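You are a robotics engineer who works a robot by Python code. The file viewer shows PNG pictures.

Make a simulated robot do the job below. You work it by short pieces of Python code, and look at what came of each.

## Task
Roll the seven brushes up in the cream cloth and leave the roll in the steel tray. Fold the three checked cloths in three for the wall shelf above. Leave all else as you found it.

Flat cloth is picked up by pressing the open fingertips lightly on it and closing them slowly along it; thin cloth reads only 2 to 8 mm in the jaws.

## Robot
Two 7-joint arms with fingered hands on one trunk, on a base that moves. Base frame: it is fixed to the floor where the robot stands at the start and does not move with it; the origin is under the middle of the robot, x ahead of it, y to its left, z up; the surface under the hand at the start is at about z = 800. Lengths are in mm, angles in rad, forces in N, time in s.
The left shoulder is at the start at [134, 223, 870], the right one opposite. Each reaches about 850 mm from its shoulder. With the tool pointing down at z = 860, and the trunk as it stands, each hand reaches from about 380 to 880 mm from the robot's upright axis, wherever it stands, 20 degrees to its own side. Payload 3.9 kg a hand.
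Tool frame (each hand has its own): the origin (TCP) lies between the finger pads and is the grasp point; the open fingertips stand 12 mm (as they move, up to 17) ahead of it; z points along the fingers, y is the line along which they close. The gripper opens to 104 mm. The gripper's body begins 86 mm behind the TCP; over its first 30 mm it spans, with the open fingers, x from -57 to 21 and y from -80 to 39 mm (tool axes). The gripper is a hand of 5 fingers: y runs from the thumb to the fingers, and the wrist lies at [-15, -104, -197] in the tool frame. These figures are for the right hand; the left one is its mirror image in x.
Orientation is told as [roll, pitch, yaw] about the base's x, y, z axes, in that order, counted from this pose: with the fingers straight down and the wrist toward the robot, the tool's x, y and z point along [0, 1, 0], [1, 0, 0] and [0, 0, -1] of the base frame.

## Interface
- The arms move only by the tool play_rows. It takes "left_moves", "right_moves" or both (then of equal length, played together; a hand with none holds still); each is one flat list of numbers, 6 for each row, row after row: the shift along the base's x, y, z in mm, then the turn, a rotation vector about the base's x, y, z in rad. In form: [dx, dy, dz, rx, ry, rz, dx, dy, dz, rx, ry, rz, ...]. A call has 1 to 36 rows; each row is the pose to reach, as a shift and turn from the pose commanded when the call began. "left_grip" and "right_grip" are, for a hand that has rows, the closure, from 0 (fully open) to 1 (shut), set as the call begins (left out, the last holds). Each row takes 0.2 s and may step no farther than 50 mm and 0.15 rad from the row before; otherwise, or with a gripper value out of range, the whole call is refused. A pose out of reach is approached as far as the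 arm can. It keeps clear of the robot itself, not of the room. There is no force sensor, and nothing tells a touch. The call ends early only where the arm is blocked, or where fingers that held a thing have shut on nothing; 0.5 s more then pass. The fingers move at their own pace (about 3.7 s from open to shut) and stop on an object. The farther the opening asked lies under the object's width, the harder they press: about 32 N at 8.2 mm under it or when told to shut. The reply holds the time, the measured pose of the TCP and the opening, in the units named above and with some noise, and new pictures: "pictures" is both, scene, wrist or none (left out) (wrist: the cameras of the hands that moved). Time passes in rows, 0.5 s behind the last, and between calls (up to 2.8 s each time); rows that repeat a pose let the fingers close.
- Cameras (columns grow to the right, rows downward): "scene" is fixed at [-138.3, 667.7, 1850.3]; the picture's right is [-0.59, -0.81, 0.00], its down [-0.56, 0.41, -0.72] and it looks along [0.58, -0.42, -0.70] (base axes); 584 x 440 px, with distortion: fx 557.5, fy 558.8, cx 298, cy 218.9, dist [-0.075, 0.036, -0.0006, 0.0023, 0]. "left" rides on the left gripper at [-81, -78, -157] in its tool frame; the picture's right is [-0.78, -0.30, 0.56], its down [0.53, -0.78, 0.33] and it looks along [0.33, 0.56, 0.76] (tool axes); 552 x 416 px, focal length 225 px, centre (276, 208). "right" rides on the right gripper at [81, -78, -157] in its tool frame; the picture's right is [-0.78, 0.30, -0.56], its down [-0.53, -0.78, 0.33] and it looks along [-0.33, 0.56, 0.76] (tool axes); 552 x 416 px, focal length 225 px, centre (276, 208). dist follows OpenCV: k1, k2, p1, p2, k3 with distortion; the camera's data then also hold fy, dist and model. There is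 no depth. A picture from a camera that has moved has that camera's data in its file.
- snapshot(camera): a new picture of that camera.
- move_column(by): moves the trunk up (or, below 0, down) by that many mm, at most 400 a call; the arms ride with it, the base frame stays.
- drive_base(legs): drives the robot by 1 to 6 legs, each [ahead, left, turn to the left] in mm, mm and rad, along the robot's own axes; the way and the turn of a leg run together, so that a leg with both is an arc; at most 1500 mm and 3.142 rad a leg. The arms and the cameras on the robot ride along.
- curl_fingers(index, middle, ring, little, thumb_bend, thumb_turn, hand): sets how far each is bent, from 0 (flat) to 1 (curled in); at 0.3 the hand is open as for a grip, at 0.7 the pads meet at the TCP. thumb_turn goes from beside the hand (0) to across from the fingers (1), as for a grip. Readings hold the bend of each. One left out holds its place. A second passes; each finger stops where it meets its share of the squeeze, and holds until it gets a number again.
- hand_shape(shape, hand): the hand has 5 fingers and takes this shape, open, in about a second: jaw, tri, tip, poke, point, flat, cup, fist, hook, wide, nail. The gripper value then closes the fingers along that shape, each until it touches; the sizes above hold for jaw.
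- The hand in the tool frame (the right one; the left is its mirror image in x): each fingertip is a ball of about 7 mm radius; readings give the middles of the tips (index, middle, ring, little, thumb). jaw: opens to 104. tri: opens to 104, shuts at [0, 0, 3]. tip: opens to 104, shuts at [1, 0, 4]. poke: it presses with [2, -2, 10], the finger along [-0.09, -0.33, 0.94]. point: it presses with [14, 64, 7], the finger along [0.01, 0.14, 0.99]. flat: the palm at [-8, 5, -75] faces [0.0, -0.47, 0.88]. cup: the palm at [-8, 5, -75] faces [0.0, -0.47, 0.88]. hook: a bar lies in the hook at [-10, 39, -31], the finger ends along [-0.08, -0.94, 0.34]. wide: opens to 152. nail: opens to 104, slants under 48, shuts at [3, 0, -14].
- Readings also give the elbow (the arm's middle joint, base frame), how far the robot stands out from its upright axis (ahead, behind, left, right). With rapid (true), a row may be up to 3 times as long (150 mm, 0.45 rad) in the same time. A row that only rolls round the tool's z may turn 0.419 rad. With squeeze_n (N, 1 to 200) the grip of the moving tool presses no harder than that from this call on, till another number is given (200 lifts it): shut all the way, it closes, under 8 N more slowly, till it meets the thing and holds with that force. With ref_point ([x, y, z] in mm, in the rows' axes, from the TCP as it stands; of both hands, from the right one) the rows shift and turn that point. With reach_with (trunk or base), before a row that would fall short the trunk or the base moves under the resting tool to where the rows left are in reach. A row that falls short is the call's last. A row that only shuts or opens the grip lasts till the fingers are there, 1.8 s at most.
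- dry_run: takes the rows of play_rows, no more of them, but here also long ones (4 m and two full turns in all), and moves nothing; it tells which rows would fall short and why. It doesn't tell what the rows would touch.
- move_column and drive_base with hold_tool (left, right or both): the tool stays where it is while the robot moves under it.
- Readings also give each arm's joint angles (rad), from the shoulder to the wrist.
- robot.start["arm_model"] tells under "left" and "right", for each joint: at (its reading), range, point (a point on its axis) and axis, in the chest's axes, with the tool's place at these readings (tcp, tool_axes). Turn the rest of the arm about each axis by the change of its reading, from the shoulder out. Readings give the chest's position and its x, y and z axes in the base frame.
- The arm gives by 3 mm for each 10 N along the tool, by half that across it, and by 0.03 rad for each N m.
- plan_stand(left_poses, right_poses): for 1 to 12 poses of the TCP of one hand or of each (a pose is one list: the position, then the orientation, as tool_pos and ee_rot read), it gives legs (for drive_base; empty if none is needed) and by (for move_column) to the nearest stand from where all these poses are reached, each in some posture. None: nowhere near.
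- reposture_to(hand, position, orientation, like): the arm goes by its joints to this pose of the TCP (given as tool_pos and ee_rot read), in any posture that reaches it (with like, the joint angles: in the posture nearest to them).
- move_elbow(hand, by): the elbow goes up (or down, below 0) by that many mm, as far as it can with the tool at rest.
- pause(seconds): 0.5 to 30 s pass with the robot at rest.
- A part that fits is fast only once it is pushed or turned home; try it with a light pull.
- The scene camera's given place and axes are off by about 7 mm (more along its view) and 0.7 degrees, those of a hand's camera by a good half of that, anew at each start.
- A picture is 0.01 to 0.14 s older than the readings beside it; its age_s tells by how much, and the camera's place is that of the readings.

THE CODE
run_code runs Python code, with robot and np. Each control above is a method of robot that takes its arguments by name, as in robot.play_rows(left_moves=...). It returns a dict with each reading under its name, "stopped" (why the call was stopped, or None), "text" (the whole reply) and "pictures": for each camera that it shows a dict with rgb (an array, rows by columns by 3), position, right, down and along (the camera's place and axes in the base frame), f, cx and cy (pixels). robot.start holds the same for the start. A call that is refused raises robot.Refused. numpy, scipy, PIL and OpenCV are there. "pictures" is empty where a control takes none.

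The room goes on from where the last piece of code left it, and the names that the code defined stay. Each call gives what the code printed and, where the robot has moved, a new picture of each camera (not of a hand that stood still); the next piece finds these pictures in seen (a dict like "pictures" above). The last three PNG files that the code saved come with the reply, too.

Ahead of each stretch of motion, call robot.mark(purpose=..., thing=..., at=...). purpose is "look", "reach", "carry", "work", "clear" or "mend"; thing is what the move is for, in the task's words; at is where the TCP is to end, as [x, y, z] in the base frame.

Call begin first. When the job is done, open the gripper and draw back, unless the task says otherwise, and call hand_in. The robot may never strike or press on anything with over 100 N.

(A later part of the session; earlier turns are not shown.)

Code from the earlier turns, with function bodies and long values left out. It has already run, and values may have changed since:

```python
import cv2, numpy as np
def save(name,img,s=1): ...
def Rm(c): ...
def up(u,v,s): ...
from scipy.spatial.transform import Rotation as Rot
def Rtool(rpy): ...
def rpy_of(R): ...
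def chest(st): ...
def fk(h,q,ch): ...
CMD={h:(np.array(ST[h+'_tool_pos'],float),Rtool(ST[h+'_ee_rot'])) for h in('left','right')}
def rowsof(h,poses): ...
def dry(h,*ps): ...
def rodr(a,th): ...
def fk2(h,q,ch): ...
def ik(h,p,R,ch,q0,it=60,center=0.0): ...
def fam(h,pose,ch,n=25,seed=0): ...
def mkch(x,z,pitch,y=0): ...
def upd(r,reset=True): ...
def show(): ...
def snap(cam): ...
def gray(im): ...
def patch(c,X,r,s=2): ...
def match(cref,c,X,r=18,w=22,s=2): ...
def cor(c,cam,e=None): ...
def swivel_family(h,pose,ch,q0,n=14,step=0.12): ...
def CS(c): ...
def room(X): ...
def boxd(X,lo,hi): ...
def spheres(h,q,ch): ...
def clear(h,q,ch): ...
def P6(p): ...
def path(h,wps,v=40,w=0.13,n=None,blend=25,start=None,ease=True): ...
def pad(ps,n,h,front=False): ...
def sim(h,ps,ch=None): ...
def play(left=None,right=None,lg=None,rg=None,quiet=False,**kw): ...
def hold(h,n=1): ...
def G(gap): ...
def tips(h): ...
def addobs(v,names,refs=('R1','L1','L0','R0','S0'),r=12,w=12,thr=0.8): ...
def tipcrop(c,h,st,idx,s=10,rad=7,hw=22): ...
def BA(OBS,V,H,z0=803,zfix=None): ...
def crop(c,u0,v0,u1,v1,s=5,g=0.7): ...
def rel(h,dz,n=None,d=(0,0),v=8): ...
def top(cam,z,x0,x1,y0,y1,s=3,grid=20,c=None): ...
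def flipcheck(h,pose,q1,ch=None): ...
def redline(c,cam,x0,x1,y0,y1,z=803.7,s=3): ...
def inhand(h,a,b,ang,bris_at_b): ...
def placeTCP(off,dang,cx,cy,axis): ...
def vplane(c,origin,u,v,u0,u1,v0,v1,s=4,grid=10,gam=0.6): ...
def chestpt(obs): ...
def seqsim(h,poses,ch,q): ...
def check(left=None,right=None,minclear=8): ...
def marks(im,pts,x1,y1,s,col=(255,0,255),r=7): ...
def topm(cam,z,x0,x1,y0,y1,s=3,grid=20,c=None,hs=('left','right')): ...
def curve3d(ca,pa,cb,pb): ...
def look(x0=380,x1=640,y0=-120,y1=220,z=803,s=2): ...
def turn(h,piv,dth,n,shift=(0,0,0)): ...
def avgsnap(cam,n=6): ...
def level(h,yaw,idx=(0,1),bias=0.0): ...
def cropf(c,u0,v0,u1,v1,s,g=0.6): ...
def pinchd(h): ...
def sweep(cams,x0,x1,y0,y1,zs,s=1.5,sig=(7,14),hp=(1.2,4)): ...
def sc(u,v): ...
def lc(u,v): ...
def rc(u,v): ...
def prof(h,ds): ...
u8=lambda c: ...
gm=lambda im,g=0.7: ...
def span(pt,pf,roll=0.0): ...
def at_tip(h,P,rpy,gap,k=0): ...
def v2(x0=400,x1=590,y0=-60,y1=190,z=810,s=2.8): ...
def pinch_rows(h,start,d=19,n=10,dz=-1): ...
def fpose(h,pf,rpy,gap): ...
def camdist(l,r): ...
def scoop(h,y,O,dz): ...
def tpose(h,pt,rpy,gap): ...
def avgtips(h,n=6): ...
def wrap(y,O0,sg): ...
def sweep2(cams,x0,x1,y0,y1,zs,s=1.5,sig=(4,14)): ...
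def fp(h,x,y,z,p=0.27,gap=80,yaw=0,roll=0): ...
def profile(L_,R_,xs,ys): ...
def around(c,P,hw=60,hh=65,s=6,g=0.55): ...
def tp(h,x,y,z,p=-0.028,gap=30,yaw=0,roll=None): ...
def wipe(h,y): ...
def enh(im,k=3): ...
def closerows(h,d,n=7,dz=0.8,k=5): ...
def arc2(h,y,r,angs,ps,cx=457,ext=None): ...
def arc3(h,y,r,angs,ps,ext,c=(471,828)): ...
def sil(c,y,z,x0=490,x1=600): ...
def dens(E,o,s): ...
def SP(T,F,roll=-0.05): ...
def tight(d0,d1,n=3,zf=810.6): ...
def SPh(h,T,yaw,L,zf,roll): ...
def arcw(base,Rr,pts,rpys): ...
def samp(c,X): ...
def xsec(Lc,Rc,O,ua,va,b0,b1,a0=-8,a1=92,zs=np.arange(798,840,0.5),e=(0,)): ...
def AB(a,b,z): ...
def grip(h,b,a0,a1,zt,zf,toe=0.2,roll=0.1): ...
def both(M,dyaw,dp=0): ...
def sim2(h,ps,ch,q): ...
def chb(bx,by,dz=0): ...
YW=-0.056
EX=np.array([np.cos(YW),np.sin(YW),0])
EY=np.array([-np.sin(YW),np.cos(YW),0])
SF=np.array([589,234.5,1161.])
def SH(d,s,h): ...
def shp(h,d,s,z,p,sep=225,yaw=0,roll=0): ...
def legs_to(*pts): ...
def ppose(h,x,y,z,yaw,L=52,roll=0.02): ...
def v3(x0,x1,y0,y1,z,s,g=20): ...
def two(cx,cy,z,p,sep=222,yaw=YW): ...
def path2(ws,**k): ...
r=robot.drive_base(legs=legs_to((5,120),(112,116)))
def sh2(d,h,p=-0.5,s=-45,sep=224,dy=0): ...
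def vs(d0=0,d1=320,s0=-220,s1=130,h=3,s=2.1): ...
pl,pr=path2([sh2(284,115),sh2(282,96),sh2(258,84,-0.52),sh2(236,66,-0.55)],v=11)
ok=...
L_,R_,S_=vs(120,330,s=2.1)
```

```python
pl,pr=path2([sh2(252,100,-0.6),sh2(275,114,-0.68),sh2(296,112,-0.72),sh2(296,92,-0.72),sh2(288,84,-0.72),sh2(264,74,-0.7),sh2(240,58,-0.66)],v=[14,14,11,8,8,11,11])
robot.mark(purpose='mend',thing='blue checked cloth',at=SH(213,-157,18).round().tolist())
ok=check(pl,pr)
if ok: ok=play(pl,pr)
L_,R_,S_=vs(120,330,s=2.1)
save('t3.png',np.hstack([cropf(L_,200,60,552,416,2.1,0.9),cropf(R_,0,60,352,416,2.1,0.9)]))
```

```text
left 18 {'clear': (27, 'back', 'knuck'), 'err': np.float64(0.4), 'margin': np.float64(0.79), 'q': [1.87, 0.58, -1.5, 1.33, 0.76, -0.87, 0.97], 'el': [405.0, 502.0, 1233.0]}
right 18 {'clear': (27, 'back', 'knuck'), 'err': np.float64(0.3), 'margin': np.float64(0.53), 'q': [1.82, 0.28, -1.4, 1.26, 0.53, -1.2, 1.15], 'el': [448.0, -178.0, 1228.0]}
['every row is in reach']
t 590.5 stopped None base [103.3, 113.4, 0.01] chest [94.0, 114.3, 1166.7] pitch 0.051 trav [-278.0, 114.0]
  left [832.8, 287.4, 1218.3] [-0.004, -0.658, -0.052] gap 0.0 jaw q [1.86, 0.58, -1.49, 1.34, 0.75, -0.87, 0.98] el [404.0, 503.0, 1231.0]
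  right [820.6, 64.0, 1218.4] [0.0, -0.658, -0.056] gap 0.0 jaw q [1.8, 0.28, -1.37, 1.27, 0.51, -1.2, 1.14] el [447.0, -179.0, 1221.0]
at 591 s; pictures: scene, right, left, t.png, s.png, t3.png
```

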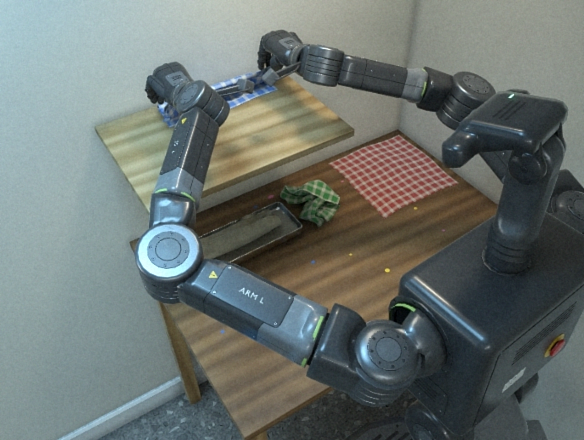

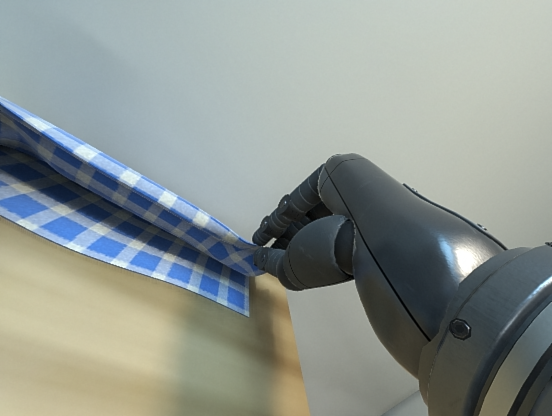

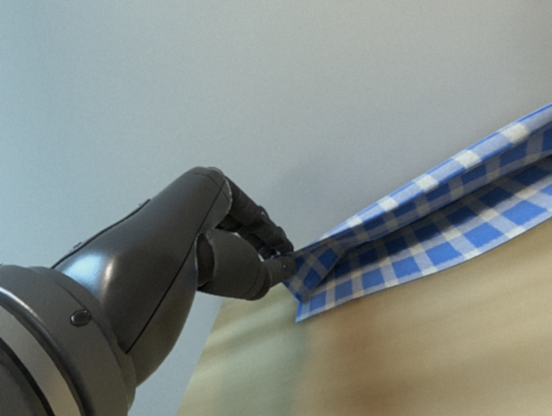

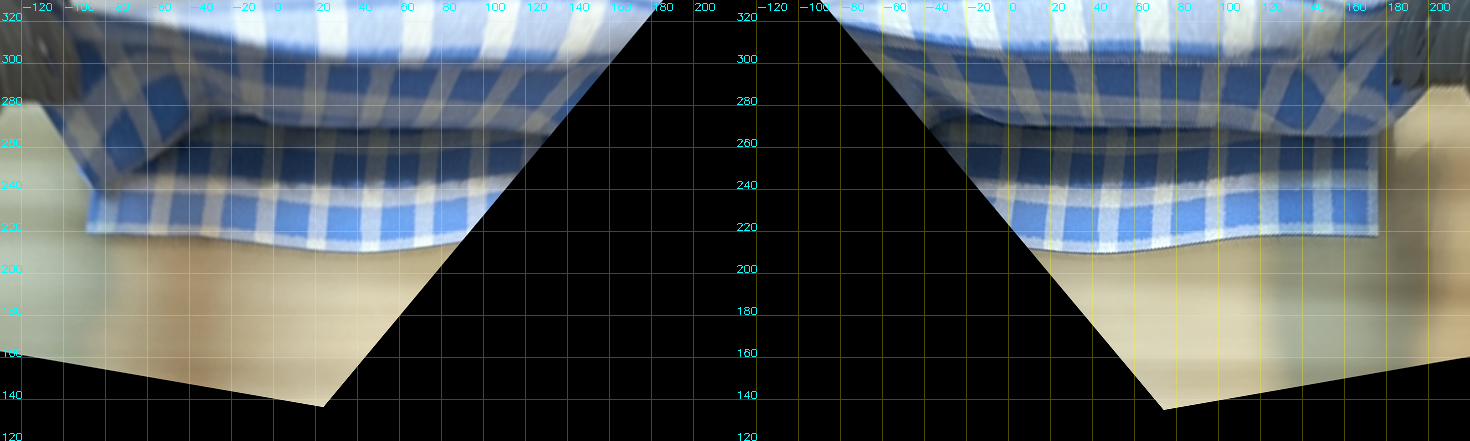

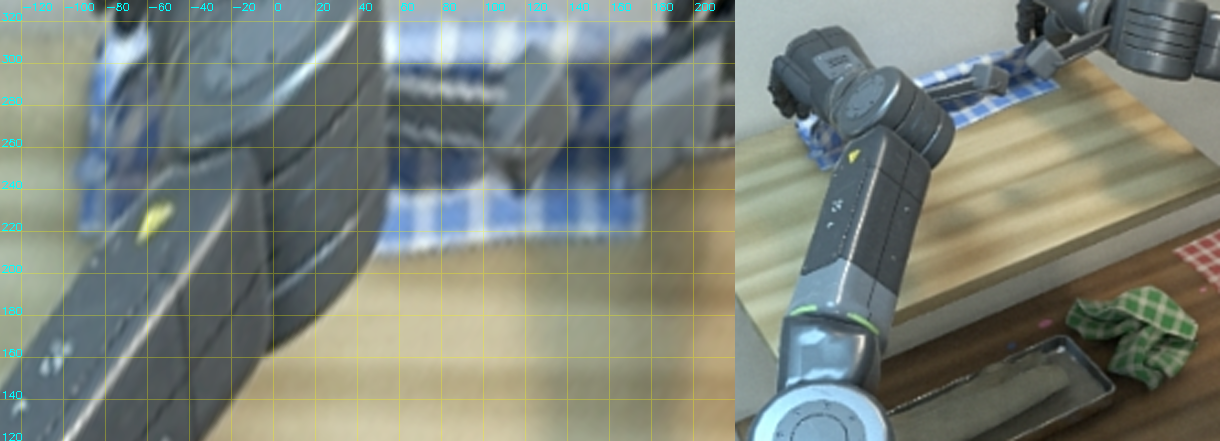

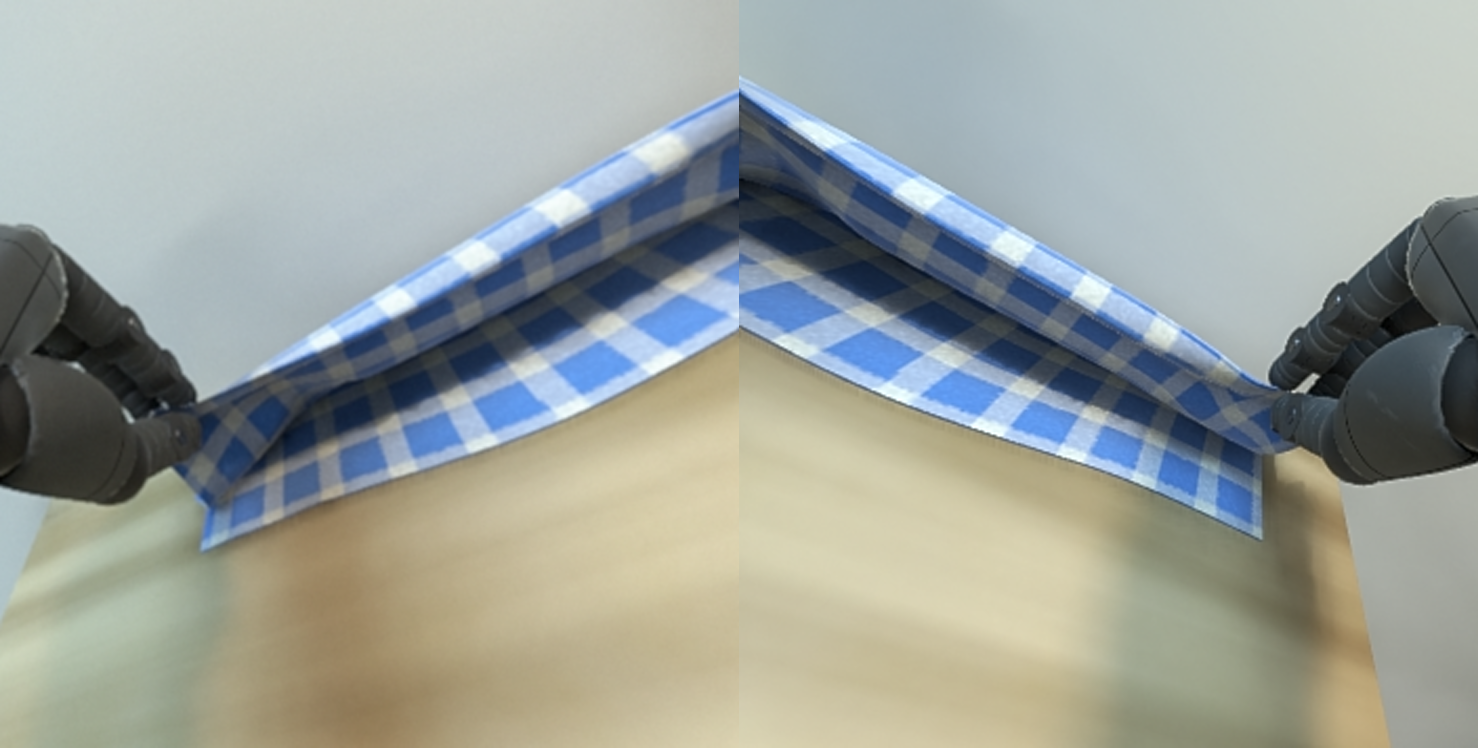

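```python
L_=avgsnap('left',10);S_=avgsnap('scene',10)
save('t.png',cropf(L_,260,205,400,330,8,0.6))
save('s.png',cropf(S_,145,85,205,140,14,0.7))
```

```text
at 591 s; pictures: t.png, s.png
```

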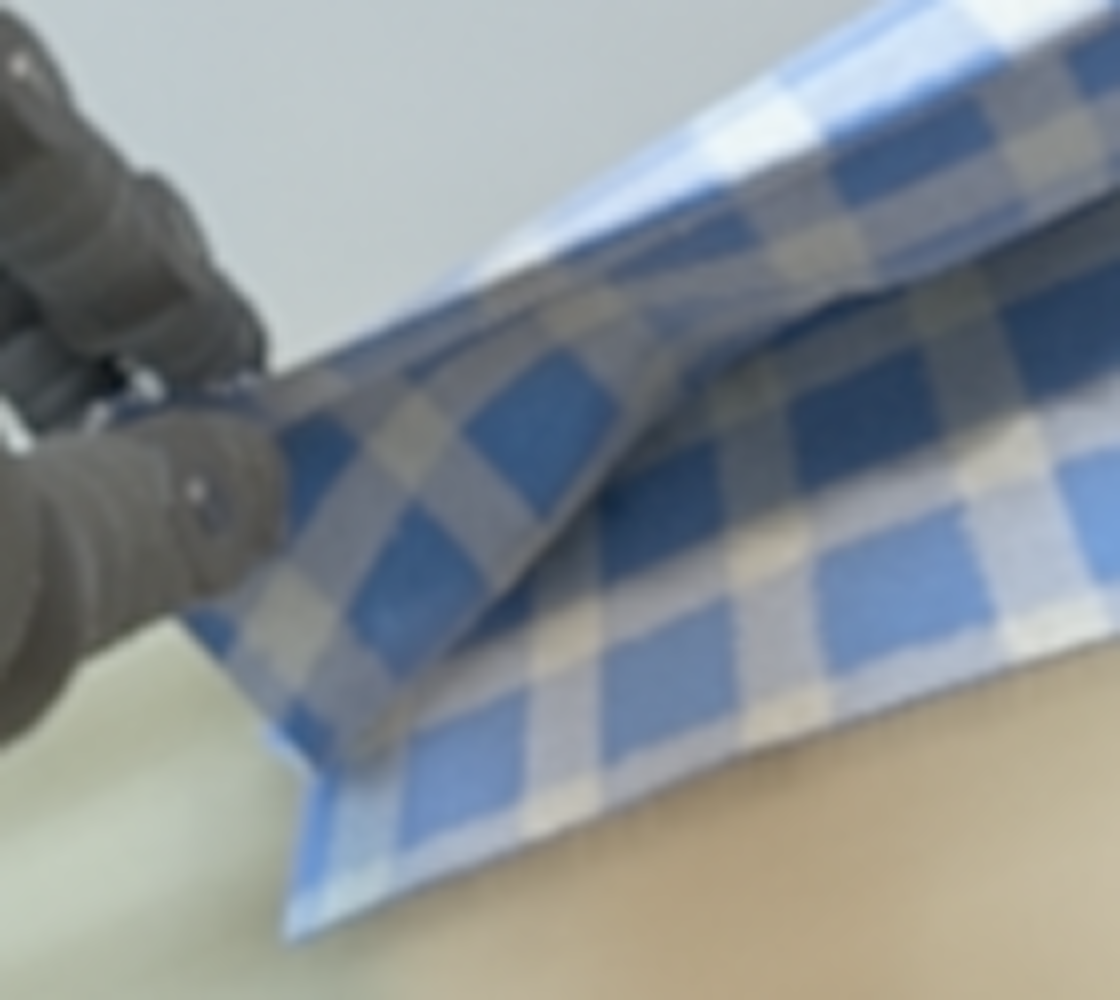

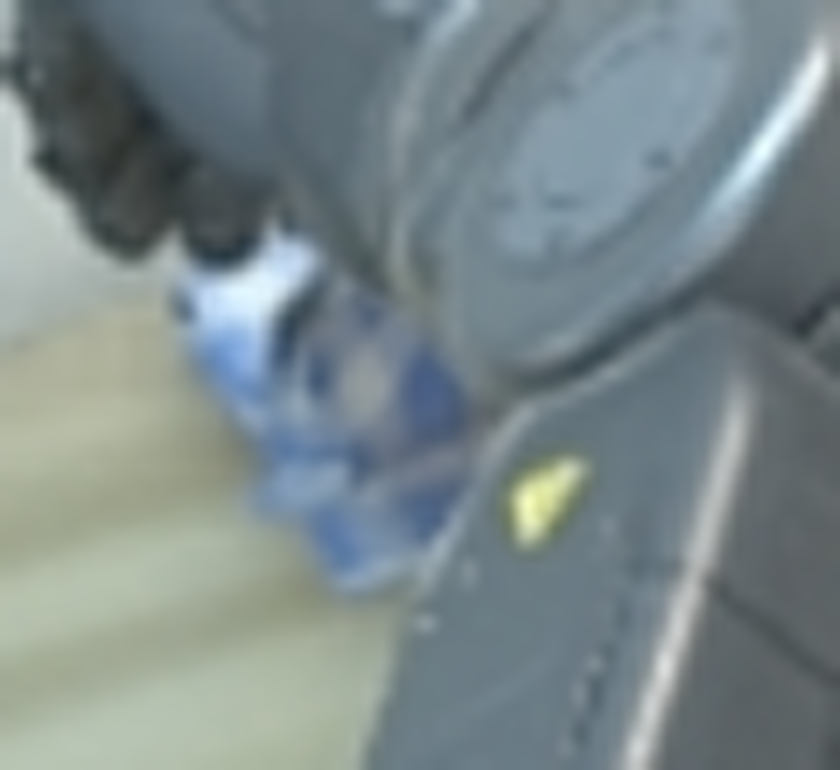

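```python
def sh1(h,d,z,p,s,yaw=0,roll=0):
    return (SH(d,s,z),Rot.from_euler('z',YW).as_matrix()@Rtool([roll,p,yaw]))
pl=path('left',[sh1('left',255,86,-0.68,66),sh1('left',278,96,-0.72,66,-0.1),sh1('left',294,92,-0.76,66,-0.2)],v=12)
pr=path('right',[sh1('right',264,74,-0.7,-157),sh1('right',280,82,-0.72,-157)],n=len(pl))
print(camdist(pl,pr))
ok=check(pl,pr)
if ok: ok=play(pl,pr)
L_,R_,S_=vs(120,330,s=2.1)
save('t3.png',np.hstack([cropf(L_,250,180,430,360,4.1,0.7),cropf(R_,0,60,352,412,738/352,0.9)[:738]]))
print(((tips('left')-SF)@EX).round(0))
```

```text
61.90562814135133
left 8 {'clear': (27, 'back', 'knuck'), 'err': np.float64(0.3), 'margin': np.float64(0.88), 'q': [1.85, 0.47, -1.45, 0.96, 1.13, -0.52, 0.46], 'el': [422.0, 471.0, 1233.0]}
right 8 {'clear': (43, 'back', 'knuck'), 'err': np.float64(0.2), 'margin': np.float64(0.6), 'q': [1.82, 0.19, -1.37, 1.04, 0.49, -1.06, 1.08], 'el': [452.0, -151.0, 1230.0]}
['every row is in reach']
t 592.6 stopped None base [103.3, 113.4, 0.01] chest [93.9, 114.3, 1167.9] pitch 0.05 trav [-278.0, 114.0]
  left [887.5, 283.5, 1252.6] [0.002, -0.761, -0.257] gap 0.0 jaw q [1.84, 0.48, -1.44, 0.97, 1.1, -0.52, 0.48] el [420.0, 472.0, 1231.0]
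  right [860.2, 61.8, 1243.0] [-0.002, -0.721, -0.052] gap 0.0 jaw q [1.83, 0.21, -1.4, 1.06, 0.5, -1.05, 1.11] el [449.0, -155.0, 1234.0]
[298. 302. 301. 296. 290.]
at 593 s; pictures: scene, right, left, t.png, s.png, t3.png
```

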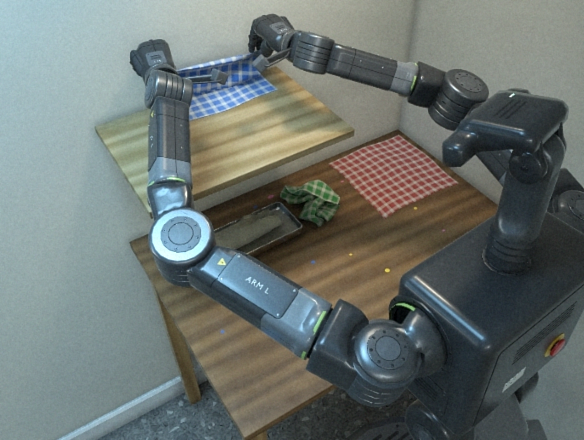

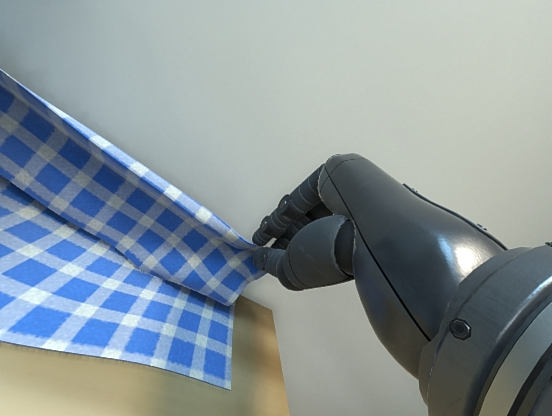

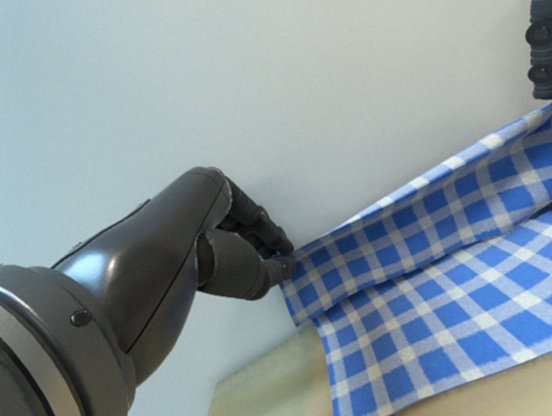

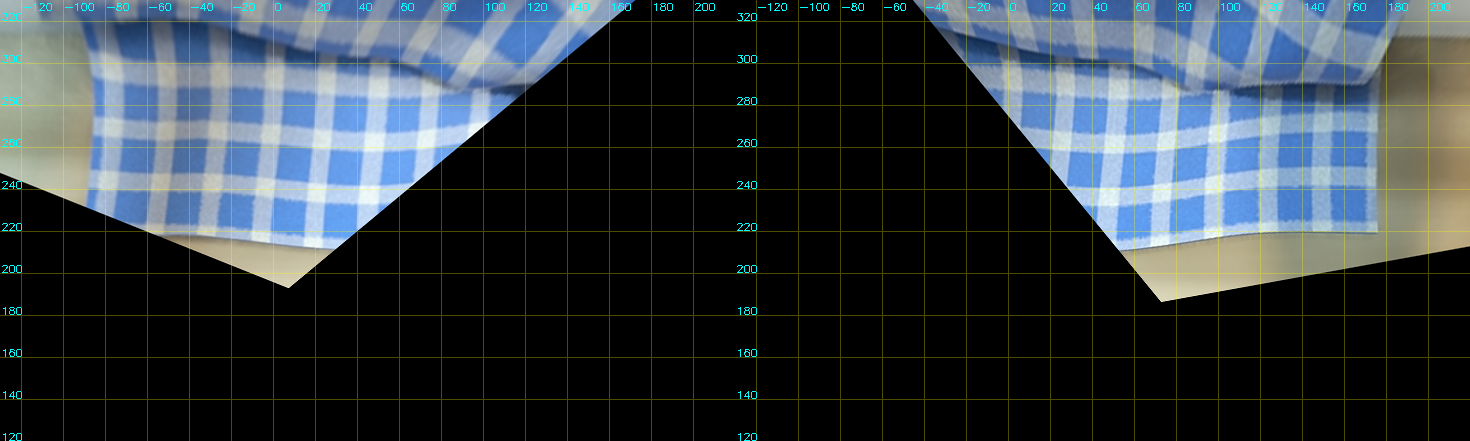

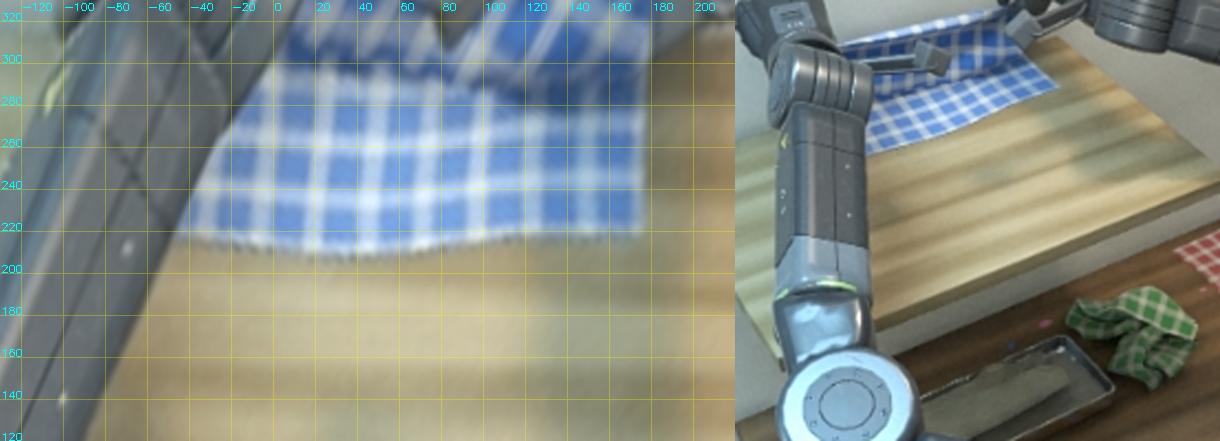

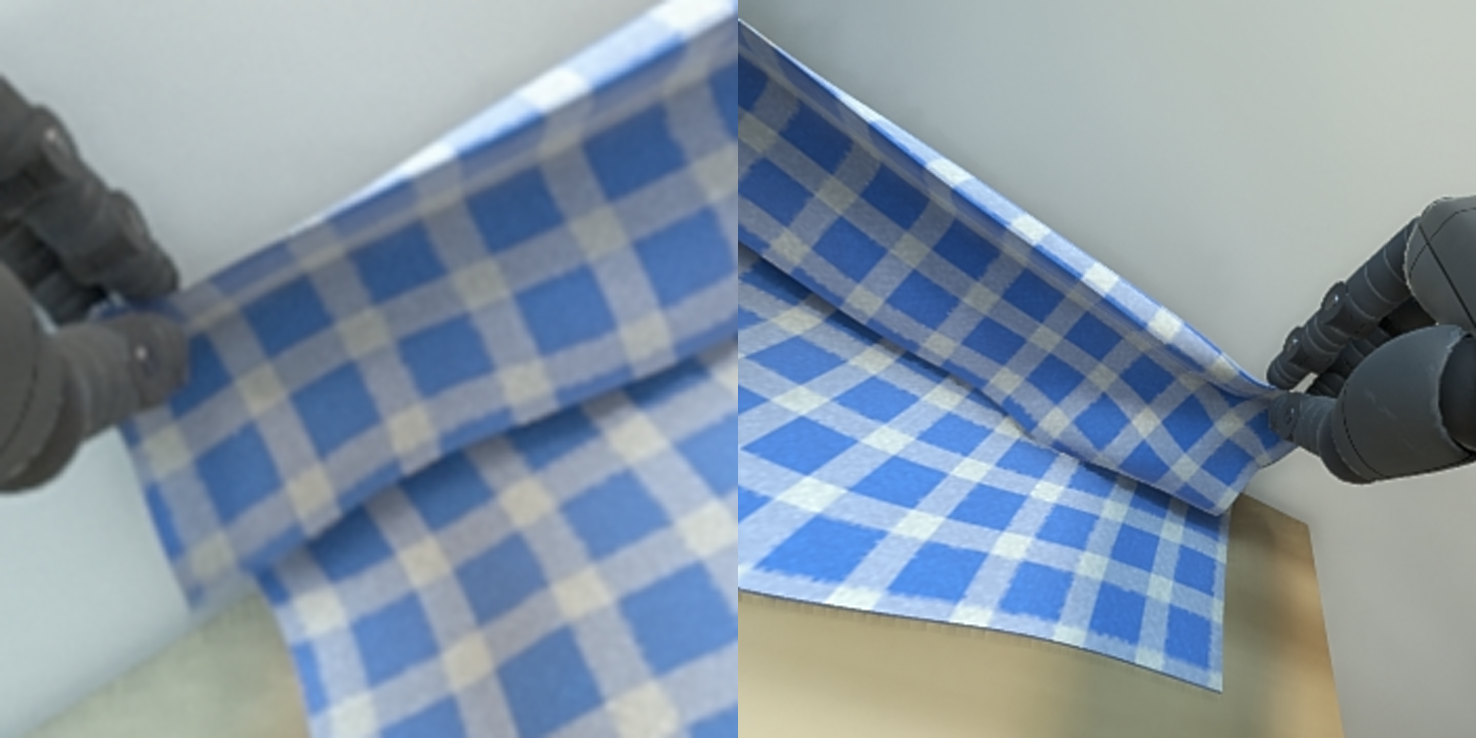

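```python
pl=path('left',[sh1('left',293,76,-0.76,66,-0.2),sh1('left',283,68,-0.75,66,-0.2),sh1('left',262,57,-0.72,66,-0.17),sh1('left',240,38,-0.68,67,-0.12),sh1('left',228,21,-0.64,67,-0.1)],v=[8,8,11,11,9])
pr=path('right',[sh1('right',268,75,-0.72,-157),sh1('right',244,60,-0.7,-157),sh1('right',224,40,-0.68,-157),sh1('right',214,21,-0.64,-157)],v=[4,9,11,9],n=len(pl))
robot.mark(purpose='work',thing='blue checked cloth',at=SH(214,-157,21).round().tolist())
print(camdist(pl,pr))
ok=check(pl,pr)
if ok: ok=play(pl,pr)
L_,R_,S_=vs(120,330,s=2.1)
save('t3.png',np.hstack([cropf(L_,200,60,552,416,2.1,0.9),cropf(R_,0,60,352,416,2.1,0.9)]))
for h in('left','right'): print(((tips(h)-SF)@EX).round(0),(tips(h)[:,2]-1161).round(0))
```

```text
78.29765051714762
left 13 {'clear': (27, 'back', 'knuck'), 'err': np.float64(0.2), 'margin': np.float64(0.88), 'q': [1.78, 0.66, -1.45, 1.41, 0.78, -0.79, 0.9], 'el': [397.0, 523.0, 1207.0]}
right 13 {'clear': (42, 'shelf', 'palm'), 'err': np.float64(0.2), 'margin': np.float64(0.6), 'q': [1.77, 0.33, -1.42, 1.43, 0.49, -1.27, 1.24], 'el': [447.0, -196.0, 1211.0]}
['every row is in reach']
t 595.9 stopped None base [103.3, 113.4, 0.01] chest [93.7, 114.4, 1166.3] pitch 0.051 trav [-278.0, 114.0]
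  left [821.0, 288.1, 1181.6] [-0.005, -0.644, -0.154] gap 0.0 jaw q [1.78, 0.66, -1.46, 1.42, 0.77, -0.78, 0.91] el [395.0, 524.0, 1206.0]
  right [794.3, 65.3, 1181.6] [0.003, -0.639, -0.058] gap 0.0 jaw q [1.75, 0.34, -1.4, 1.44, 0.48, -1.28, 1.23] el [446.0, -197.0, 1205.0]
[232. 235. 232. 226. 222.] [18. 18. 20. 31. 11.]
[220. 219. 215. 207. 209.] [20. 18. 21. 31. 13.]
at 596 s; pictures: scene, right, left, t.png, s.png, t3.png
```

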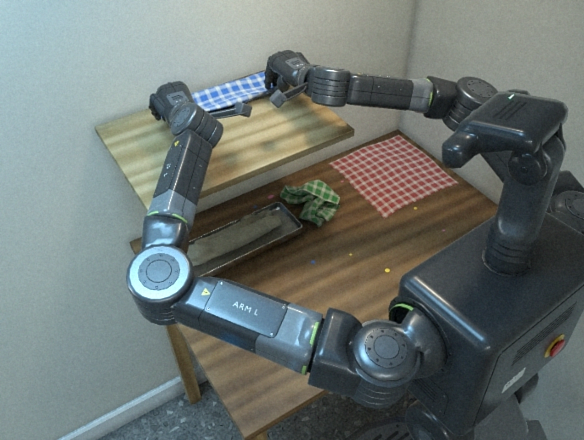

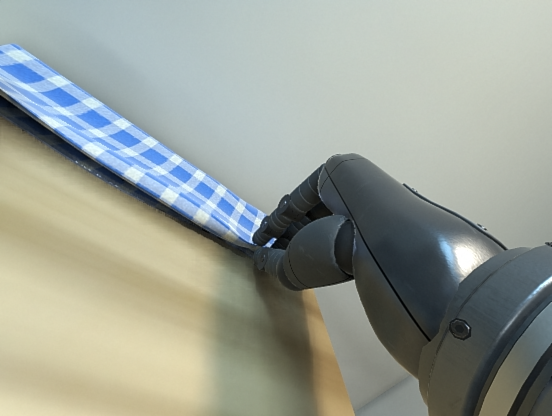

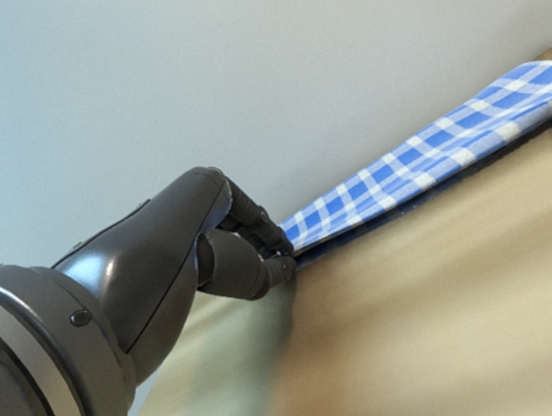

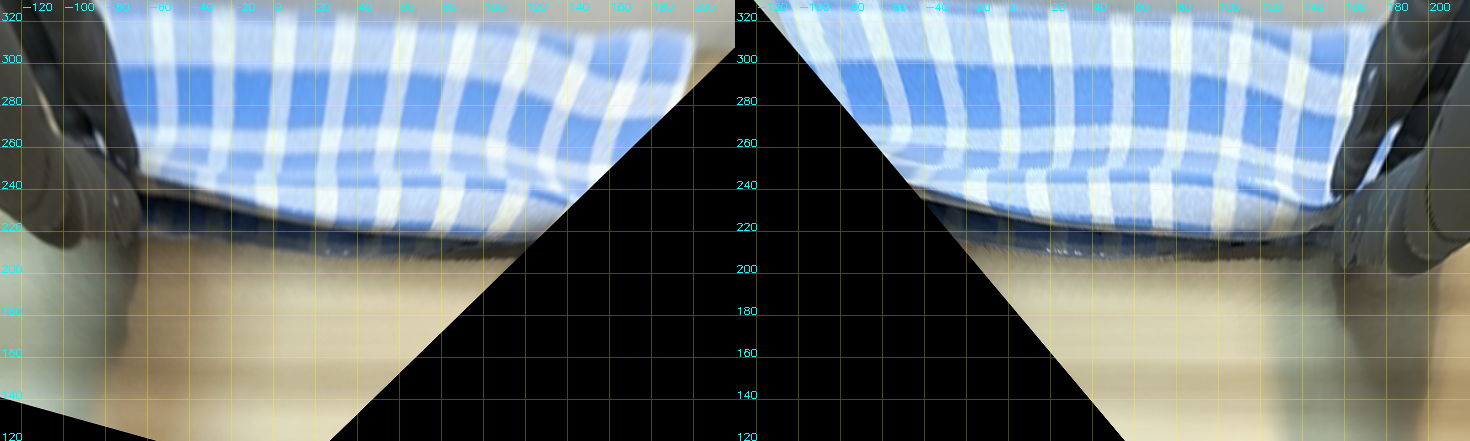

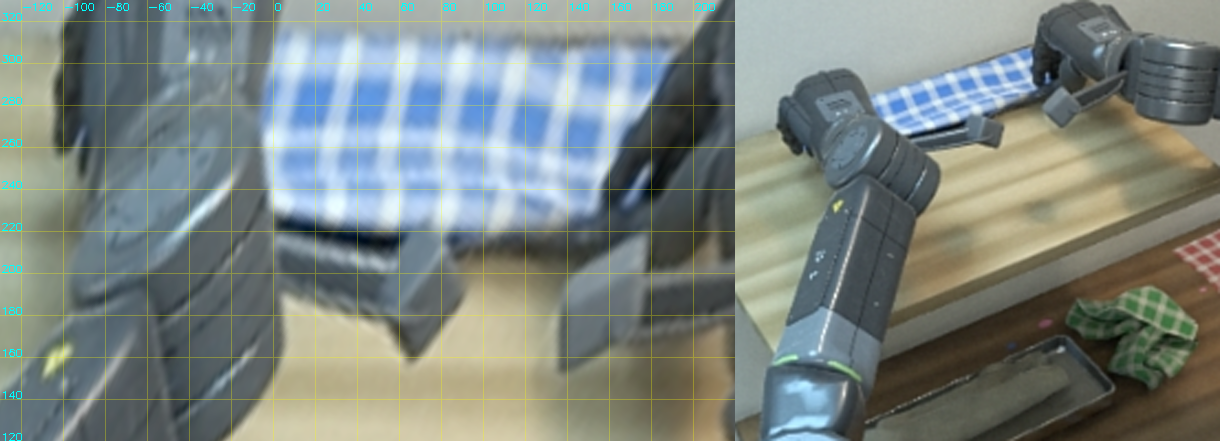

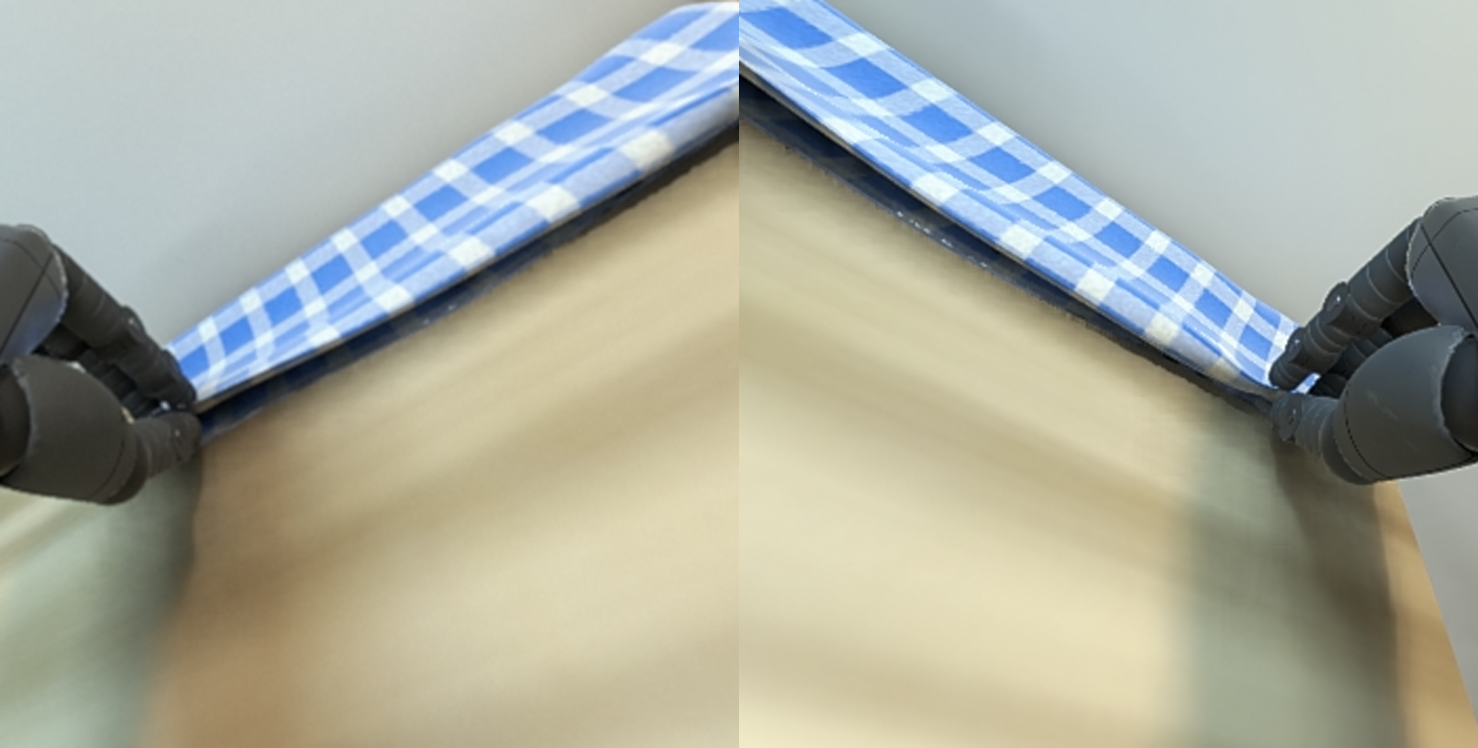

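```python
ds=[(-2,0,0.5),(-3,0,2),(-4,0,5),(-4,0,8),(-4,0,12),(-4,0,22),(-8,0,40),(-22,0,58),(-45,0,70),(-62,0,75)]
robot.mark(purpose='clear',thing='blue checked cloth',at=(CMD['right'][0]+ds[-1]).round().tolist())
pl=prof('left',ds);pr=prof('right',ds)
play(pl,pr,lg=G(30),rg=G(30))
L_,R_,S_=vs(120,330,h=8,s=2.1)
save('t3.png',np.hstack([cropf(L_,200,60,552,416,2.1,1.1),cropf(R_,0,60,352,416,2.1,1.1)]))
```

```text
t 599.1 stopped None base [103.3, 113.4, 0.01] chest [92.9, 114.4, 1167.9] pitch 0.049 trav [-278.0, 114.0]
  left [758.9, 288.6, 1256.5] [-0.002, -0.637, -0.157] gap 31.4 jaw q [1.93, 0.74, -1.42, 1.59, 0.91, -0.97, 0.89] el [370.0, 545.0, 1243.0]
  right [731.8, 65.8, 1258.0] [0.002, -0.639, -0.056] gap 30.4 jaw q [1.89, 0.37, -1.33, 1.59, 0.61, -1.46, 1.2] el [432.0, -209.0, 1250.0]
at 599 s; pictures: scene, right, left, t.png, s.png, t3.png
```

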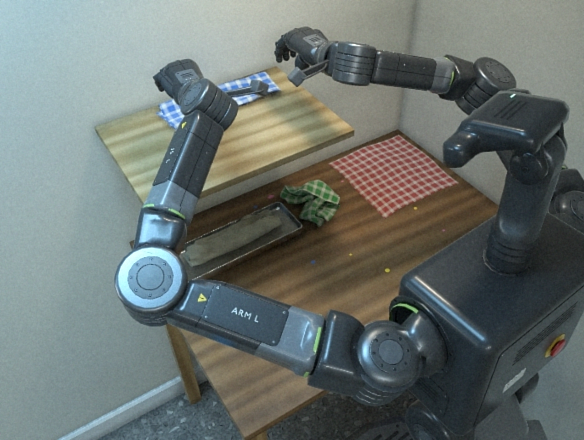

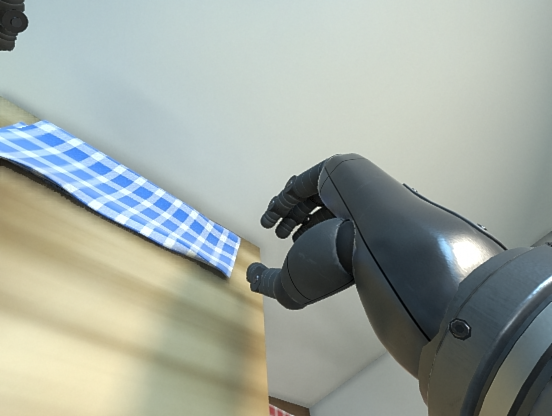

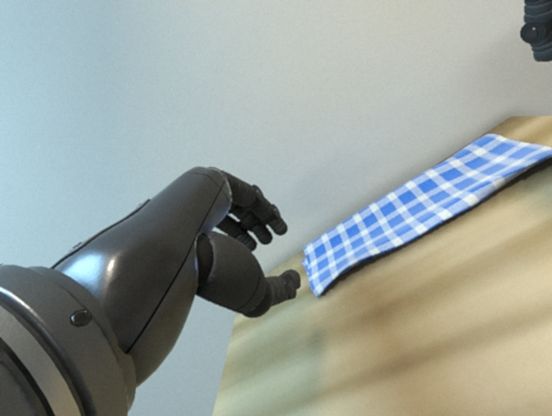

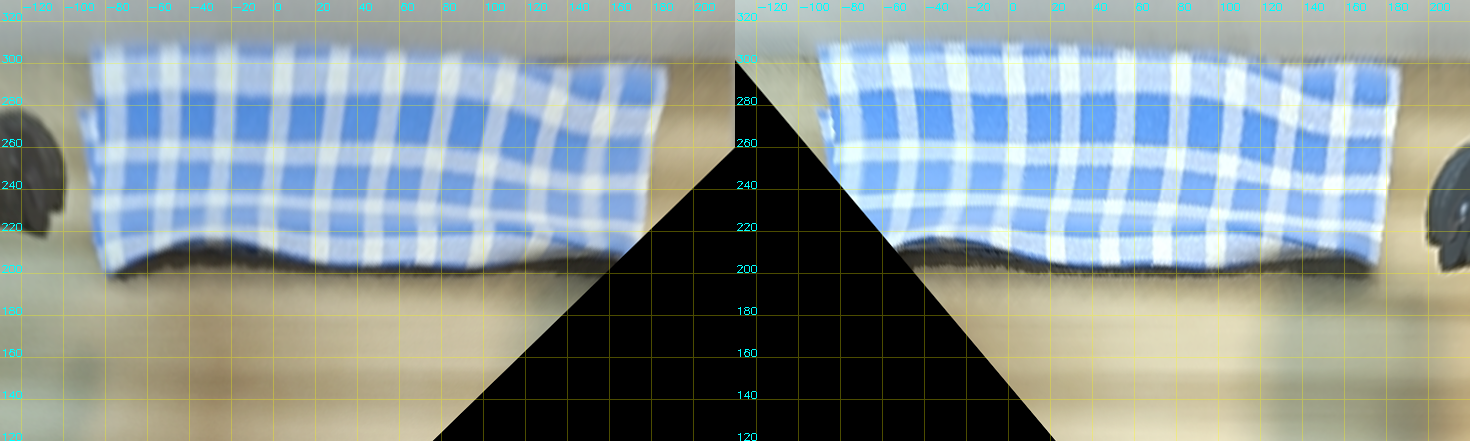

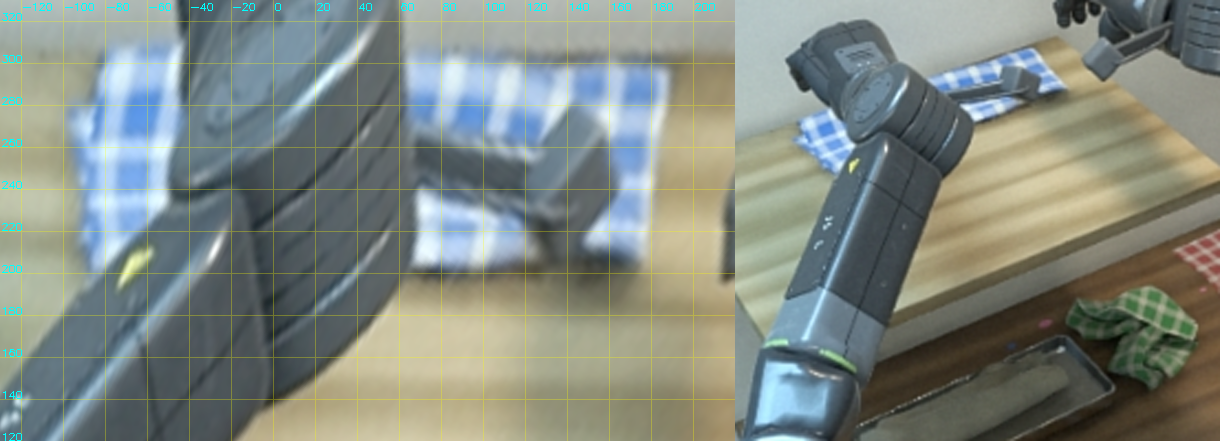

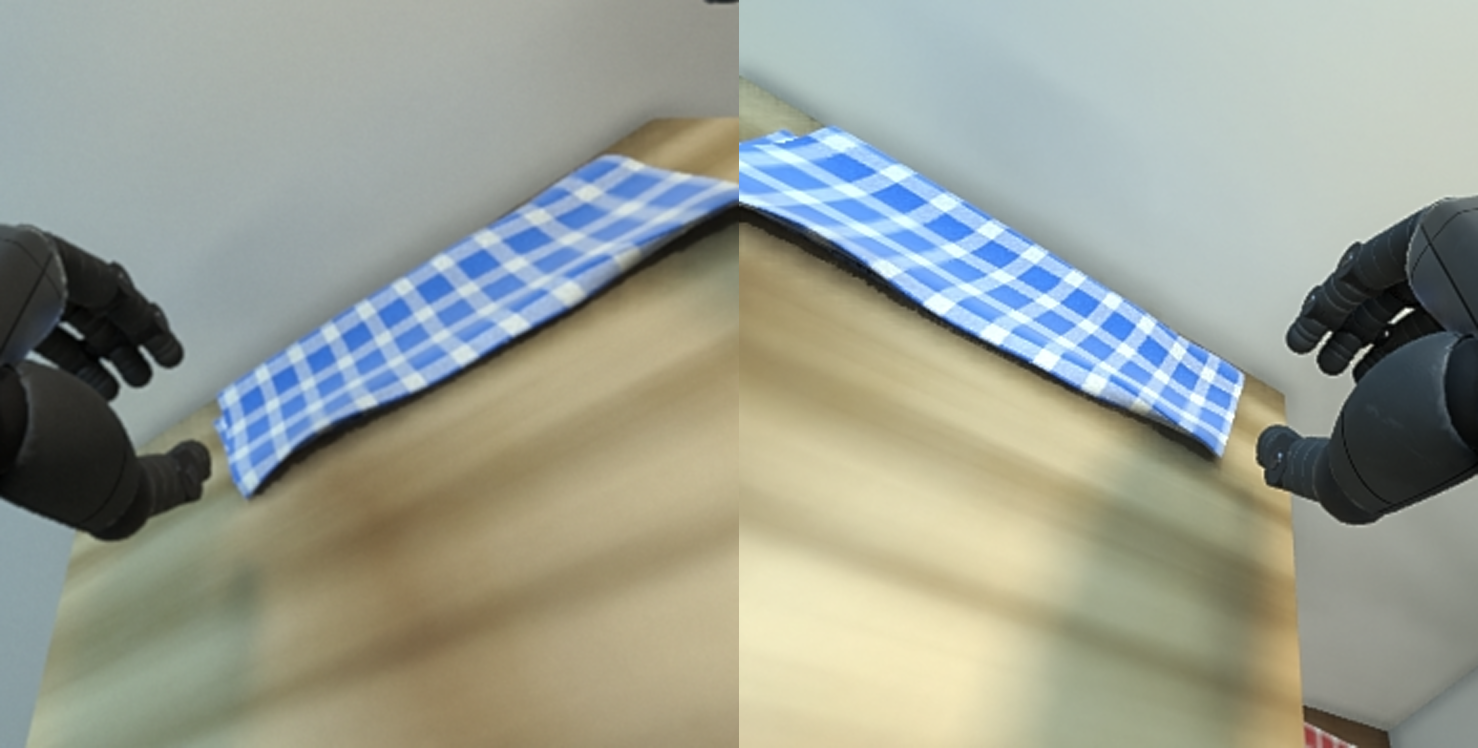

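```python
robot.mark(purpose='reach',thing='green checked cloth',at=[620,-30,900])
r=robot.drive_base(legs=legs_to((18,120)));upd(r);show()
pl=path('left',[[560,295,1245,0,-0.55,-0.12],[505,300,1190,0,-0.45,-0.1],[495,290,1050,0,-0.3,-0.15],[540,270,950,0,-0.25,-0.2]],v=44)
pr=path('right',[[555,55,1245,0,-0.55,-0.05],[505,40,1190,0,-0.45,-0.03],[510,10,1050,0,-0.28,0],[590,-30,920,0,-0.15,0]],n=len(pl))
print(camdist(pl,pr));ok=check(pl,pr)
```

```text
t 600.9 stopped None base [21.7, 118.2, 0.002] chest [6.6, 121.0, 1167.9] pitch 0.049 trav [-279.0, 113.0]
  left [673.6, 295.2, 1255.9] [-0.002, -0.637, -0.155] gap 31.4 jaw q [1.93, 0.74, -1.42, 1.59, 0.91, -0.97, 0.89] el [284.0, 551.0, 1243.0]
  right [646.4, 72.3, 1257.2] [0.002, -0.637, -0.056] gap 30.4 jaw q [1.88, 0.37, -1.33, 1.59, 0.61, -1.46, 1.2] el [346.0, -202.0, 1250.0]
82.16083588279724
left 12 {'clear': (62, 'shelf', 'knuck'), 'err': np.float64(0.0), 'margin': np.float64(0.24), 'q': [1.56, 0.88, -1.66, 2.07, 0.63, -1.06, 1.26], 'el': [265.0, 586.0, 1148.0]}
right 12 {'clear': (34, 'shelf', 'knuck'), 'err': np.float64(0.0), 'margin': np.float64(0.24), 'q': [1.39, 0.73, -1.48, 1.82, 0.66, -1.23, 1.23], 'el': [300.0, -304.0, 1107.0]}
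['every row is in reach']
at 601 s; pictures: scene, right, left
```

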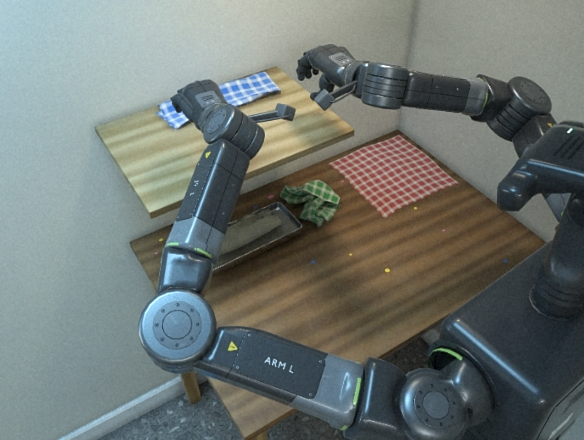

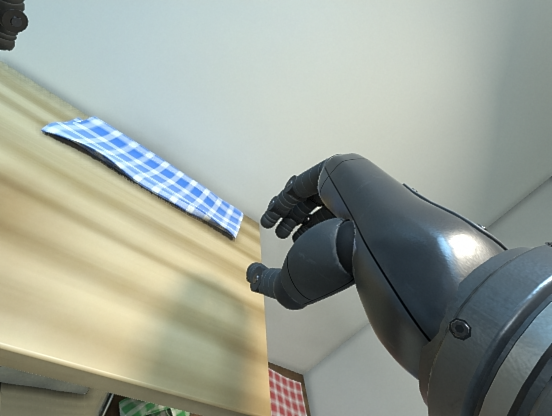

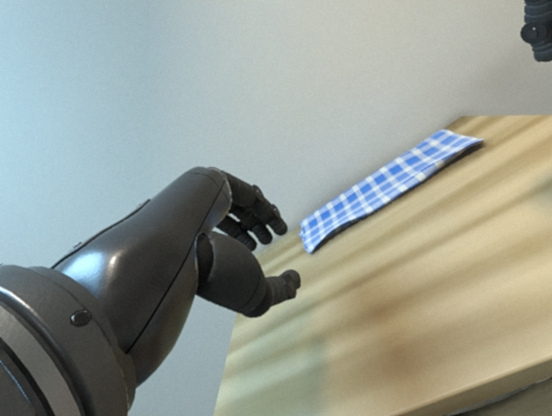

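```python
pl=path('left',[[560,295,1245,0,-0.55,-0.12],[505,300,1190,0,-0.45,-0.1],[495,290,1050,0,-0.3,-0.2],[560,235,930,0,-0.25,-0.4]],v=44)
pr=path('right',[[555,55,1245,0,-0.55,-0.05],[505,40,1190,0,-0.45,-0.03],[515,5,1050,0,-0.28,-0.05],[640,-60,900,0,-0.15,-0.15]],n=len(pl)+1)
print(camdist(pl,pr))
if check(pl,pr): play(pl,pr,lg=G(38),rg=G(38))
L_=avgsnap('left',8);R_=avgsnap('right',8);S_=avgsnap('scene',8)
P=[760,-25,815]
save('t3.png',np.hstack([around(cor(L_,'left'),P,60,60,6,0.7),around(cor(R_,'right'),P,90,90,4,0.7)]))
save('t.png',np.hstack([gm(topm('left',812,640,880,-130,90,3.2,20,c=u8(L_))),gm(topm('right',812,640,880,-130,90,3.2,20,c=u8(R_)))]))
save('s.png',around(cor(S_,'scene'),P,40,32,12,0.7))
```

```text
81.70357465794083
left 14 {'clear': (56, 'shelf', 'knuck'), 'err': np.float64(0.0), 'margin': np.float64(0.25), 'q': [1.53, 0.81, -1.67, 1.93, 0.69, -0.85, 1.07], 'el': [281.0, 569.0, 1139.0]}
right 14 {'clear': (27, 'shelf', 'knuck'), 'err': np.float64(0.0), 'margin': np.float64(0.23), 'q': [1.38, 0.66, -1.49, 1.59, 0.63, -1.19, 1.26], 'el': [312.0, -286.0, 1100.0]}
['every row is in reach']
t 604.8 stopped None base [21.9, 118.2, 0.002] chest [6.7, 120.3, 1167.1] pitch 0.05 trav [-279.0, 113.0]
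  left [559.2, 234.8, 930.8] [0.0, -0.25, -0.401] gap 38.7 jaw q [1.52, 0.81, -1.67, 1.94, 0.68, -0.85, 1.08] el [280.0, 569.0, 1137.0]
  right [640.3, -60.0, 899.7] [0.0, -0.154, -0.148] gap 37.8 jaw q [1.37, 0.66, -1.48, 1.6, 0.62, -1.19, 1.26] el [310.0, -287.0, 1097.0]
crop 302 48 6
crop 129 86 4
crop 270 165 12
at 605 s; pictures: scene, right, left, t3.png, t.png, s.png
```

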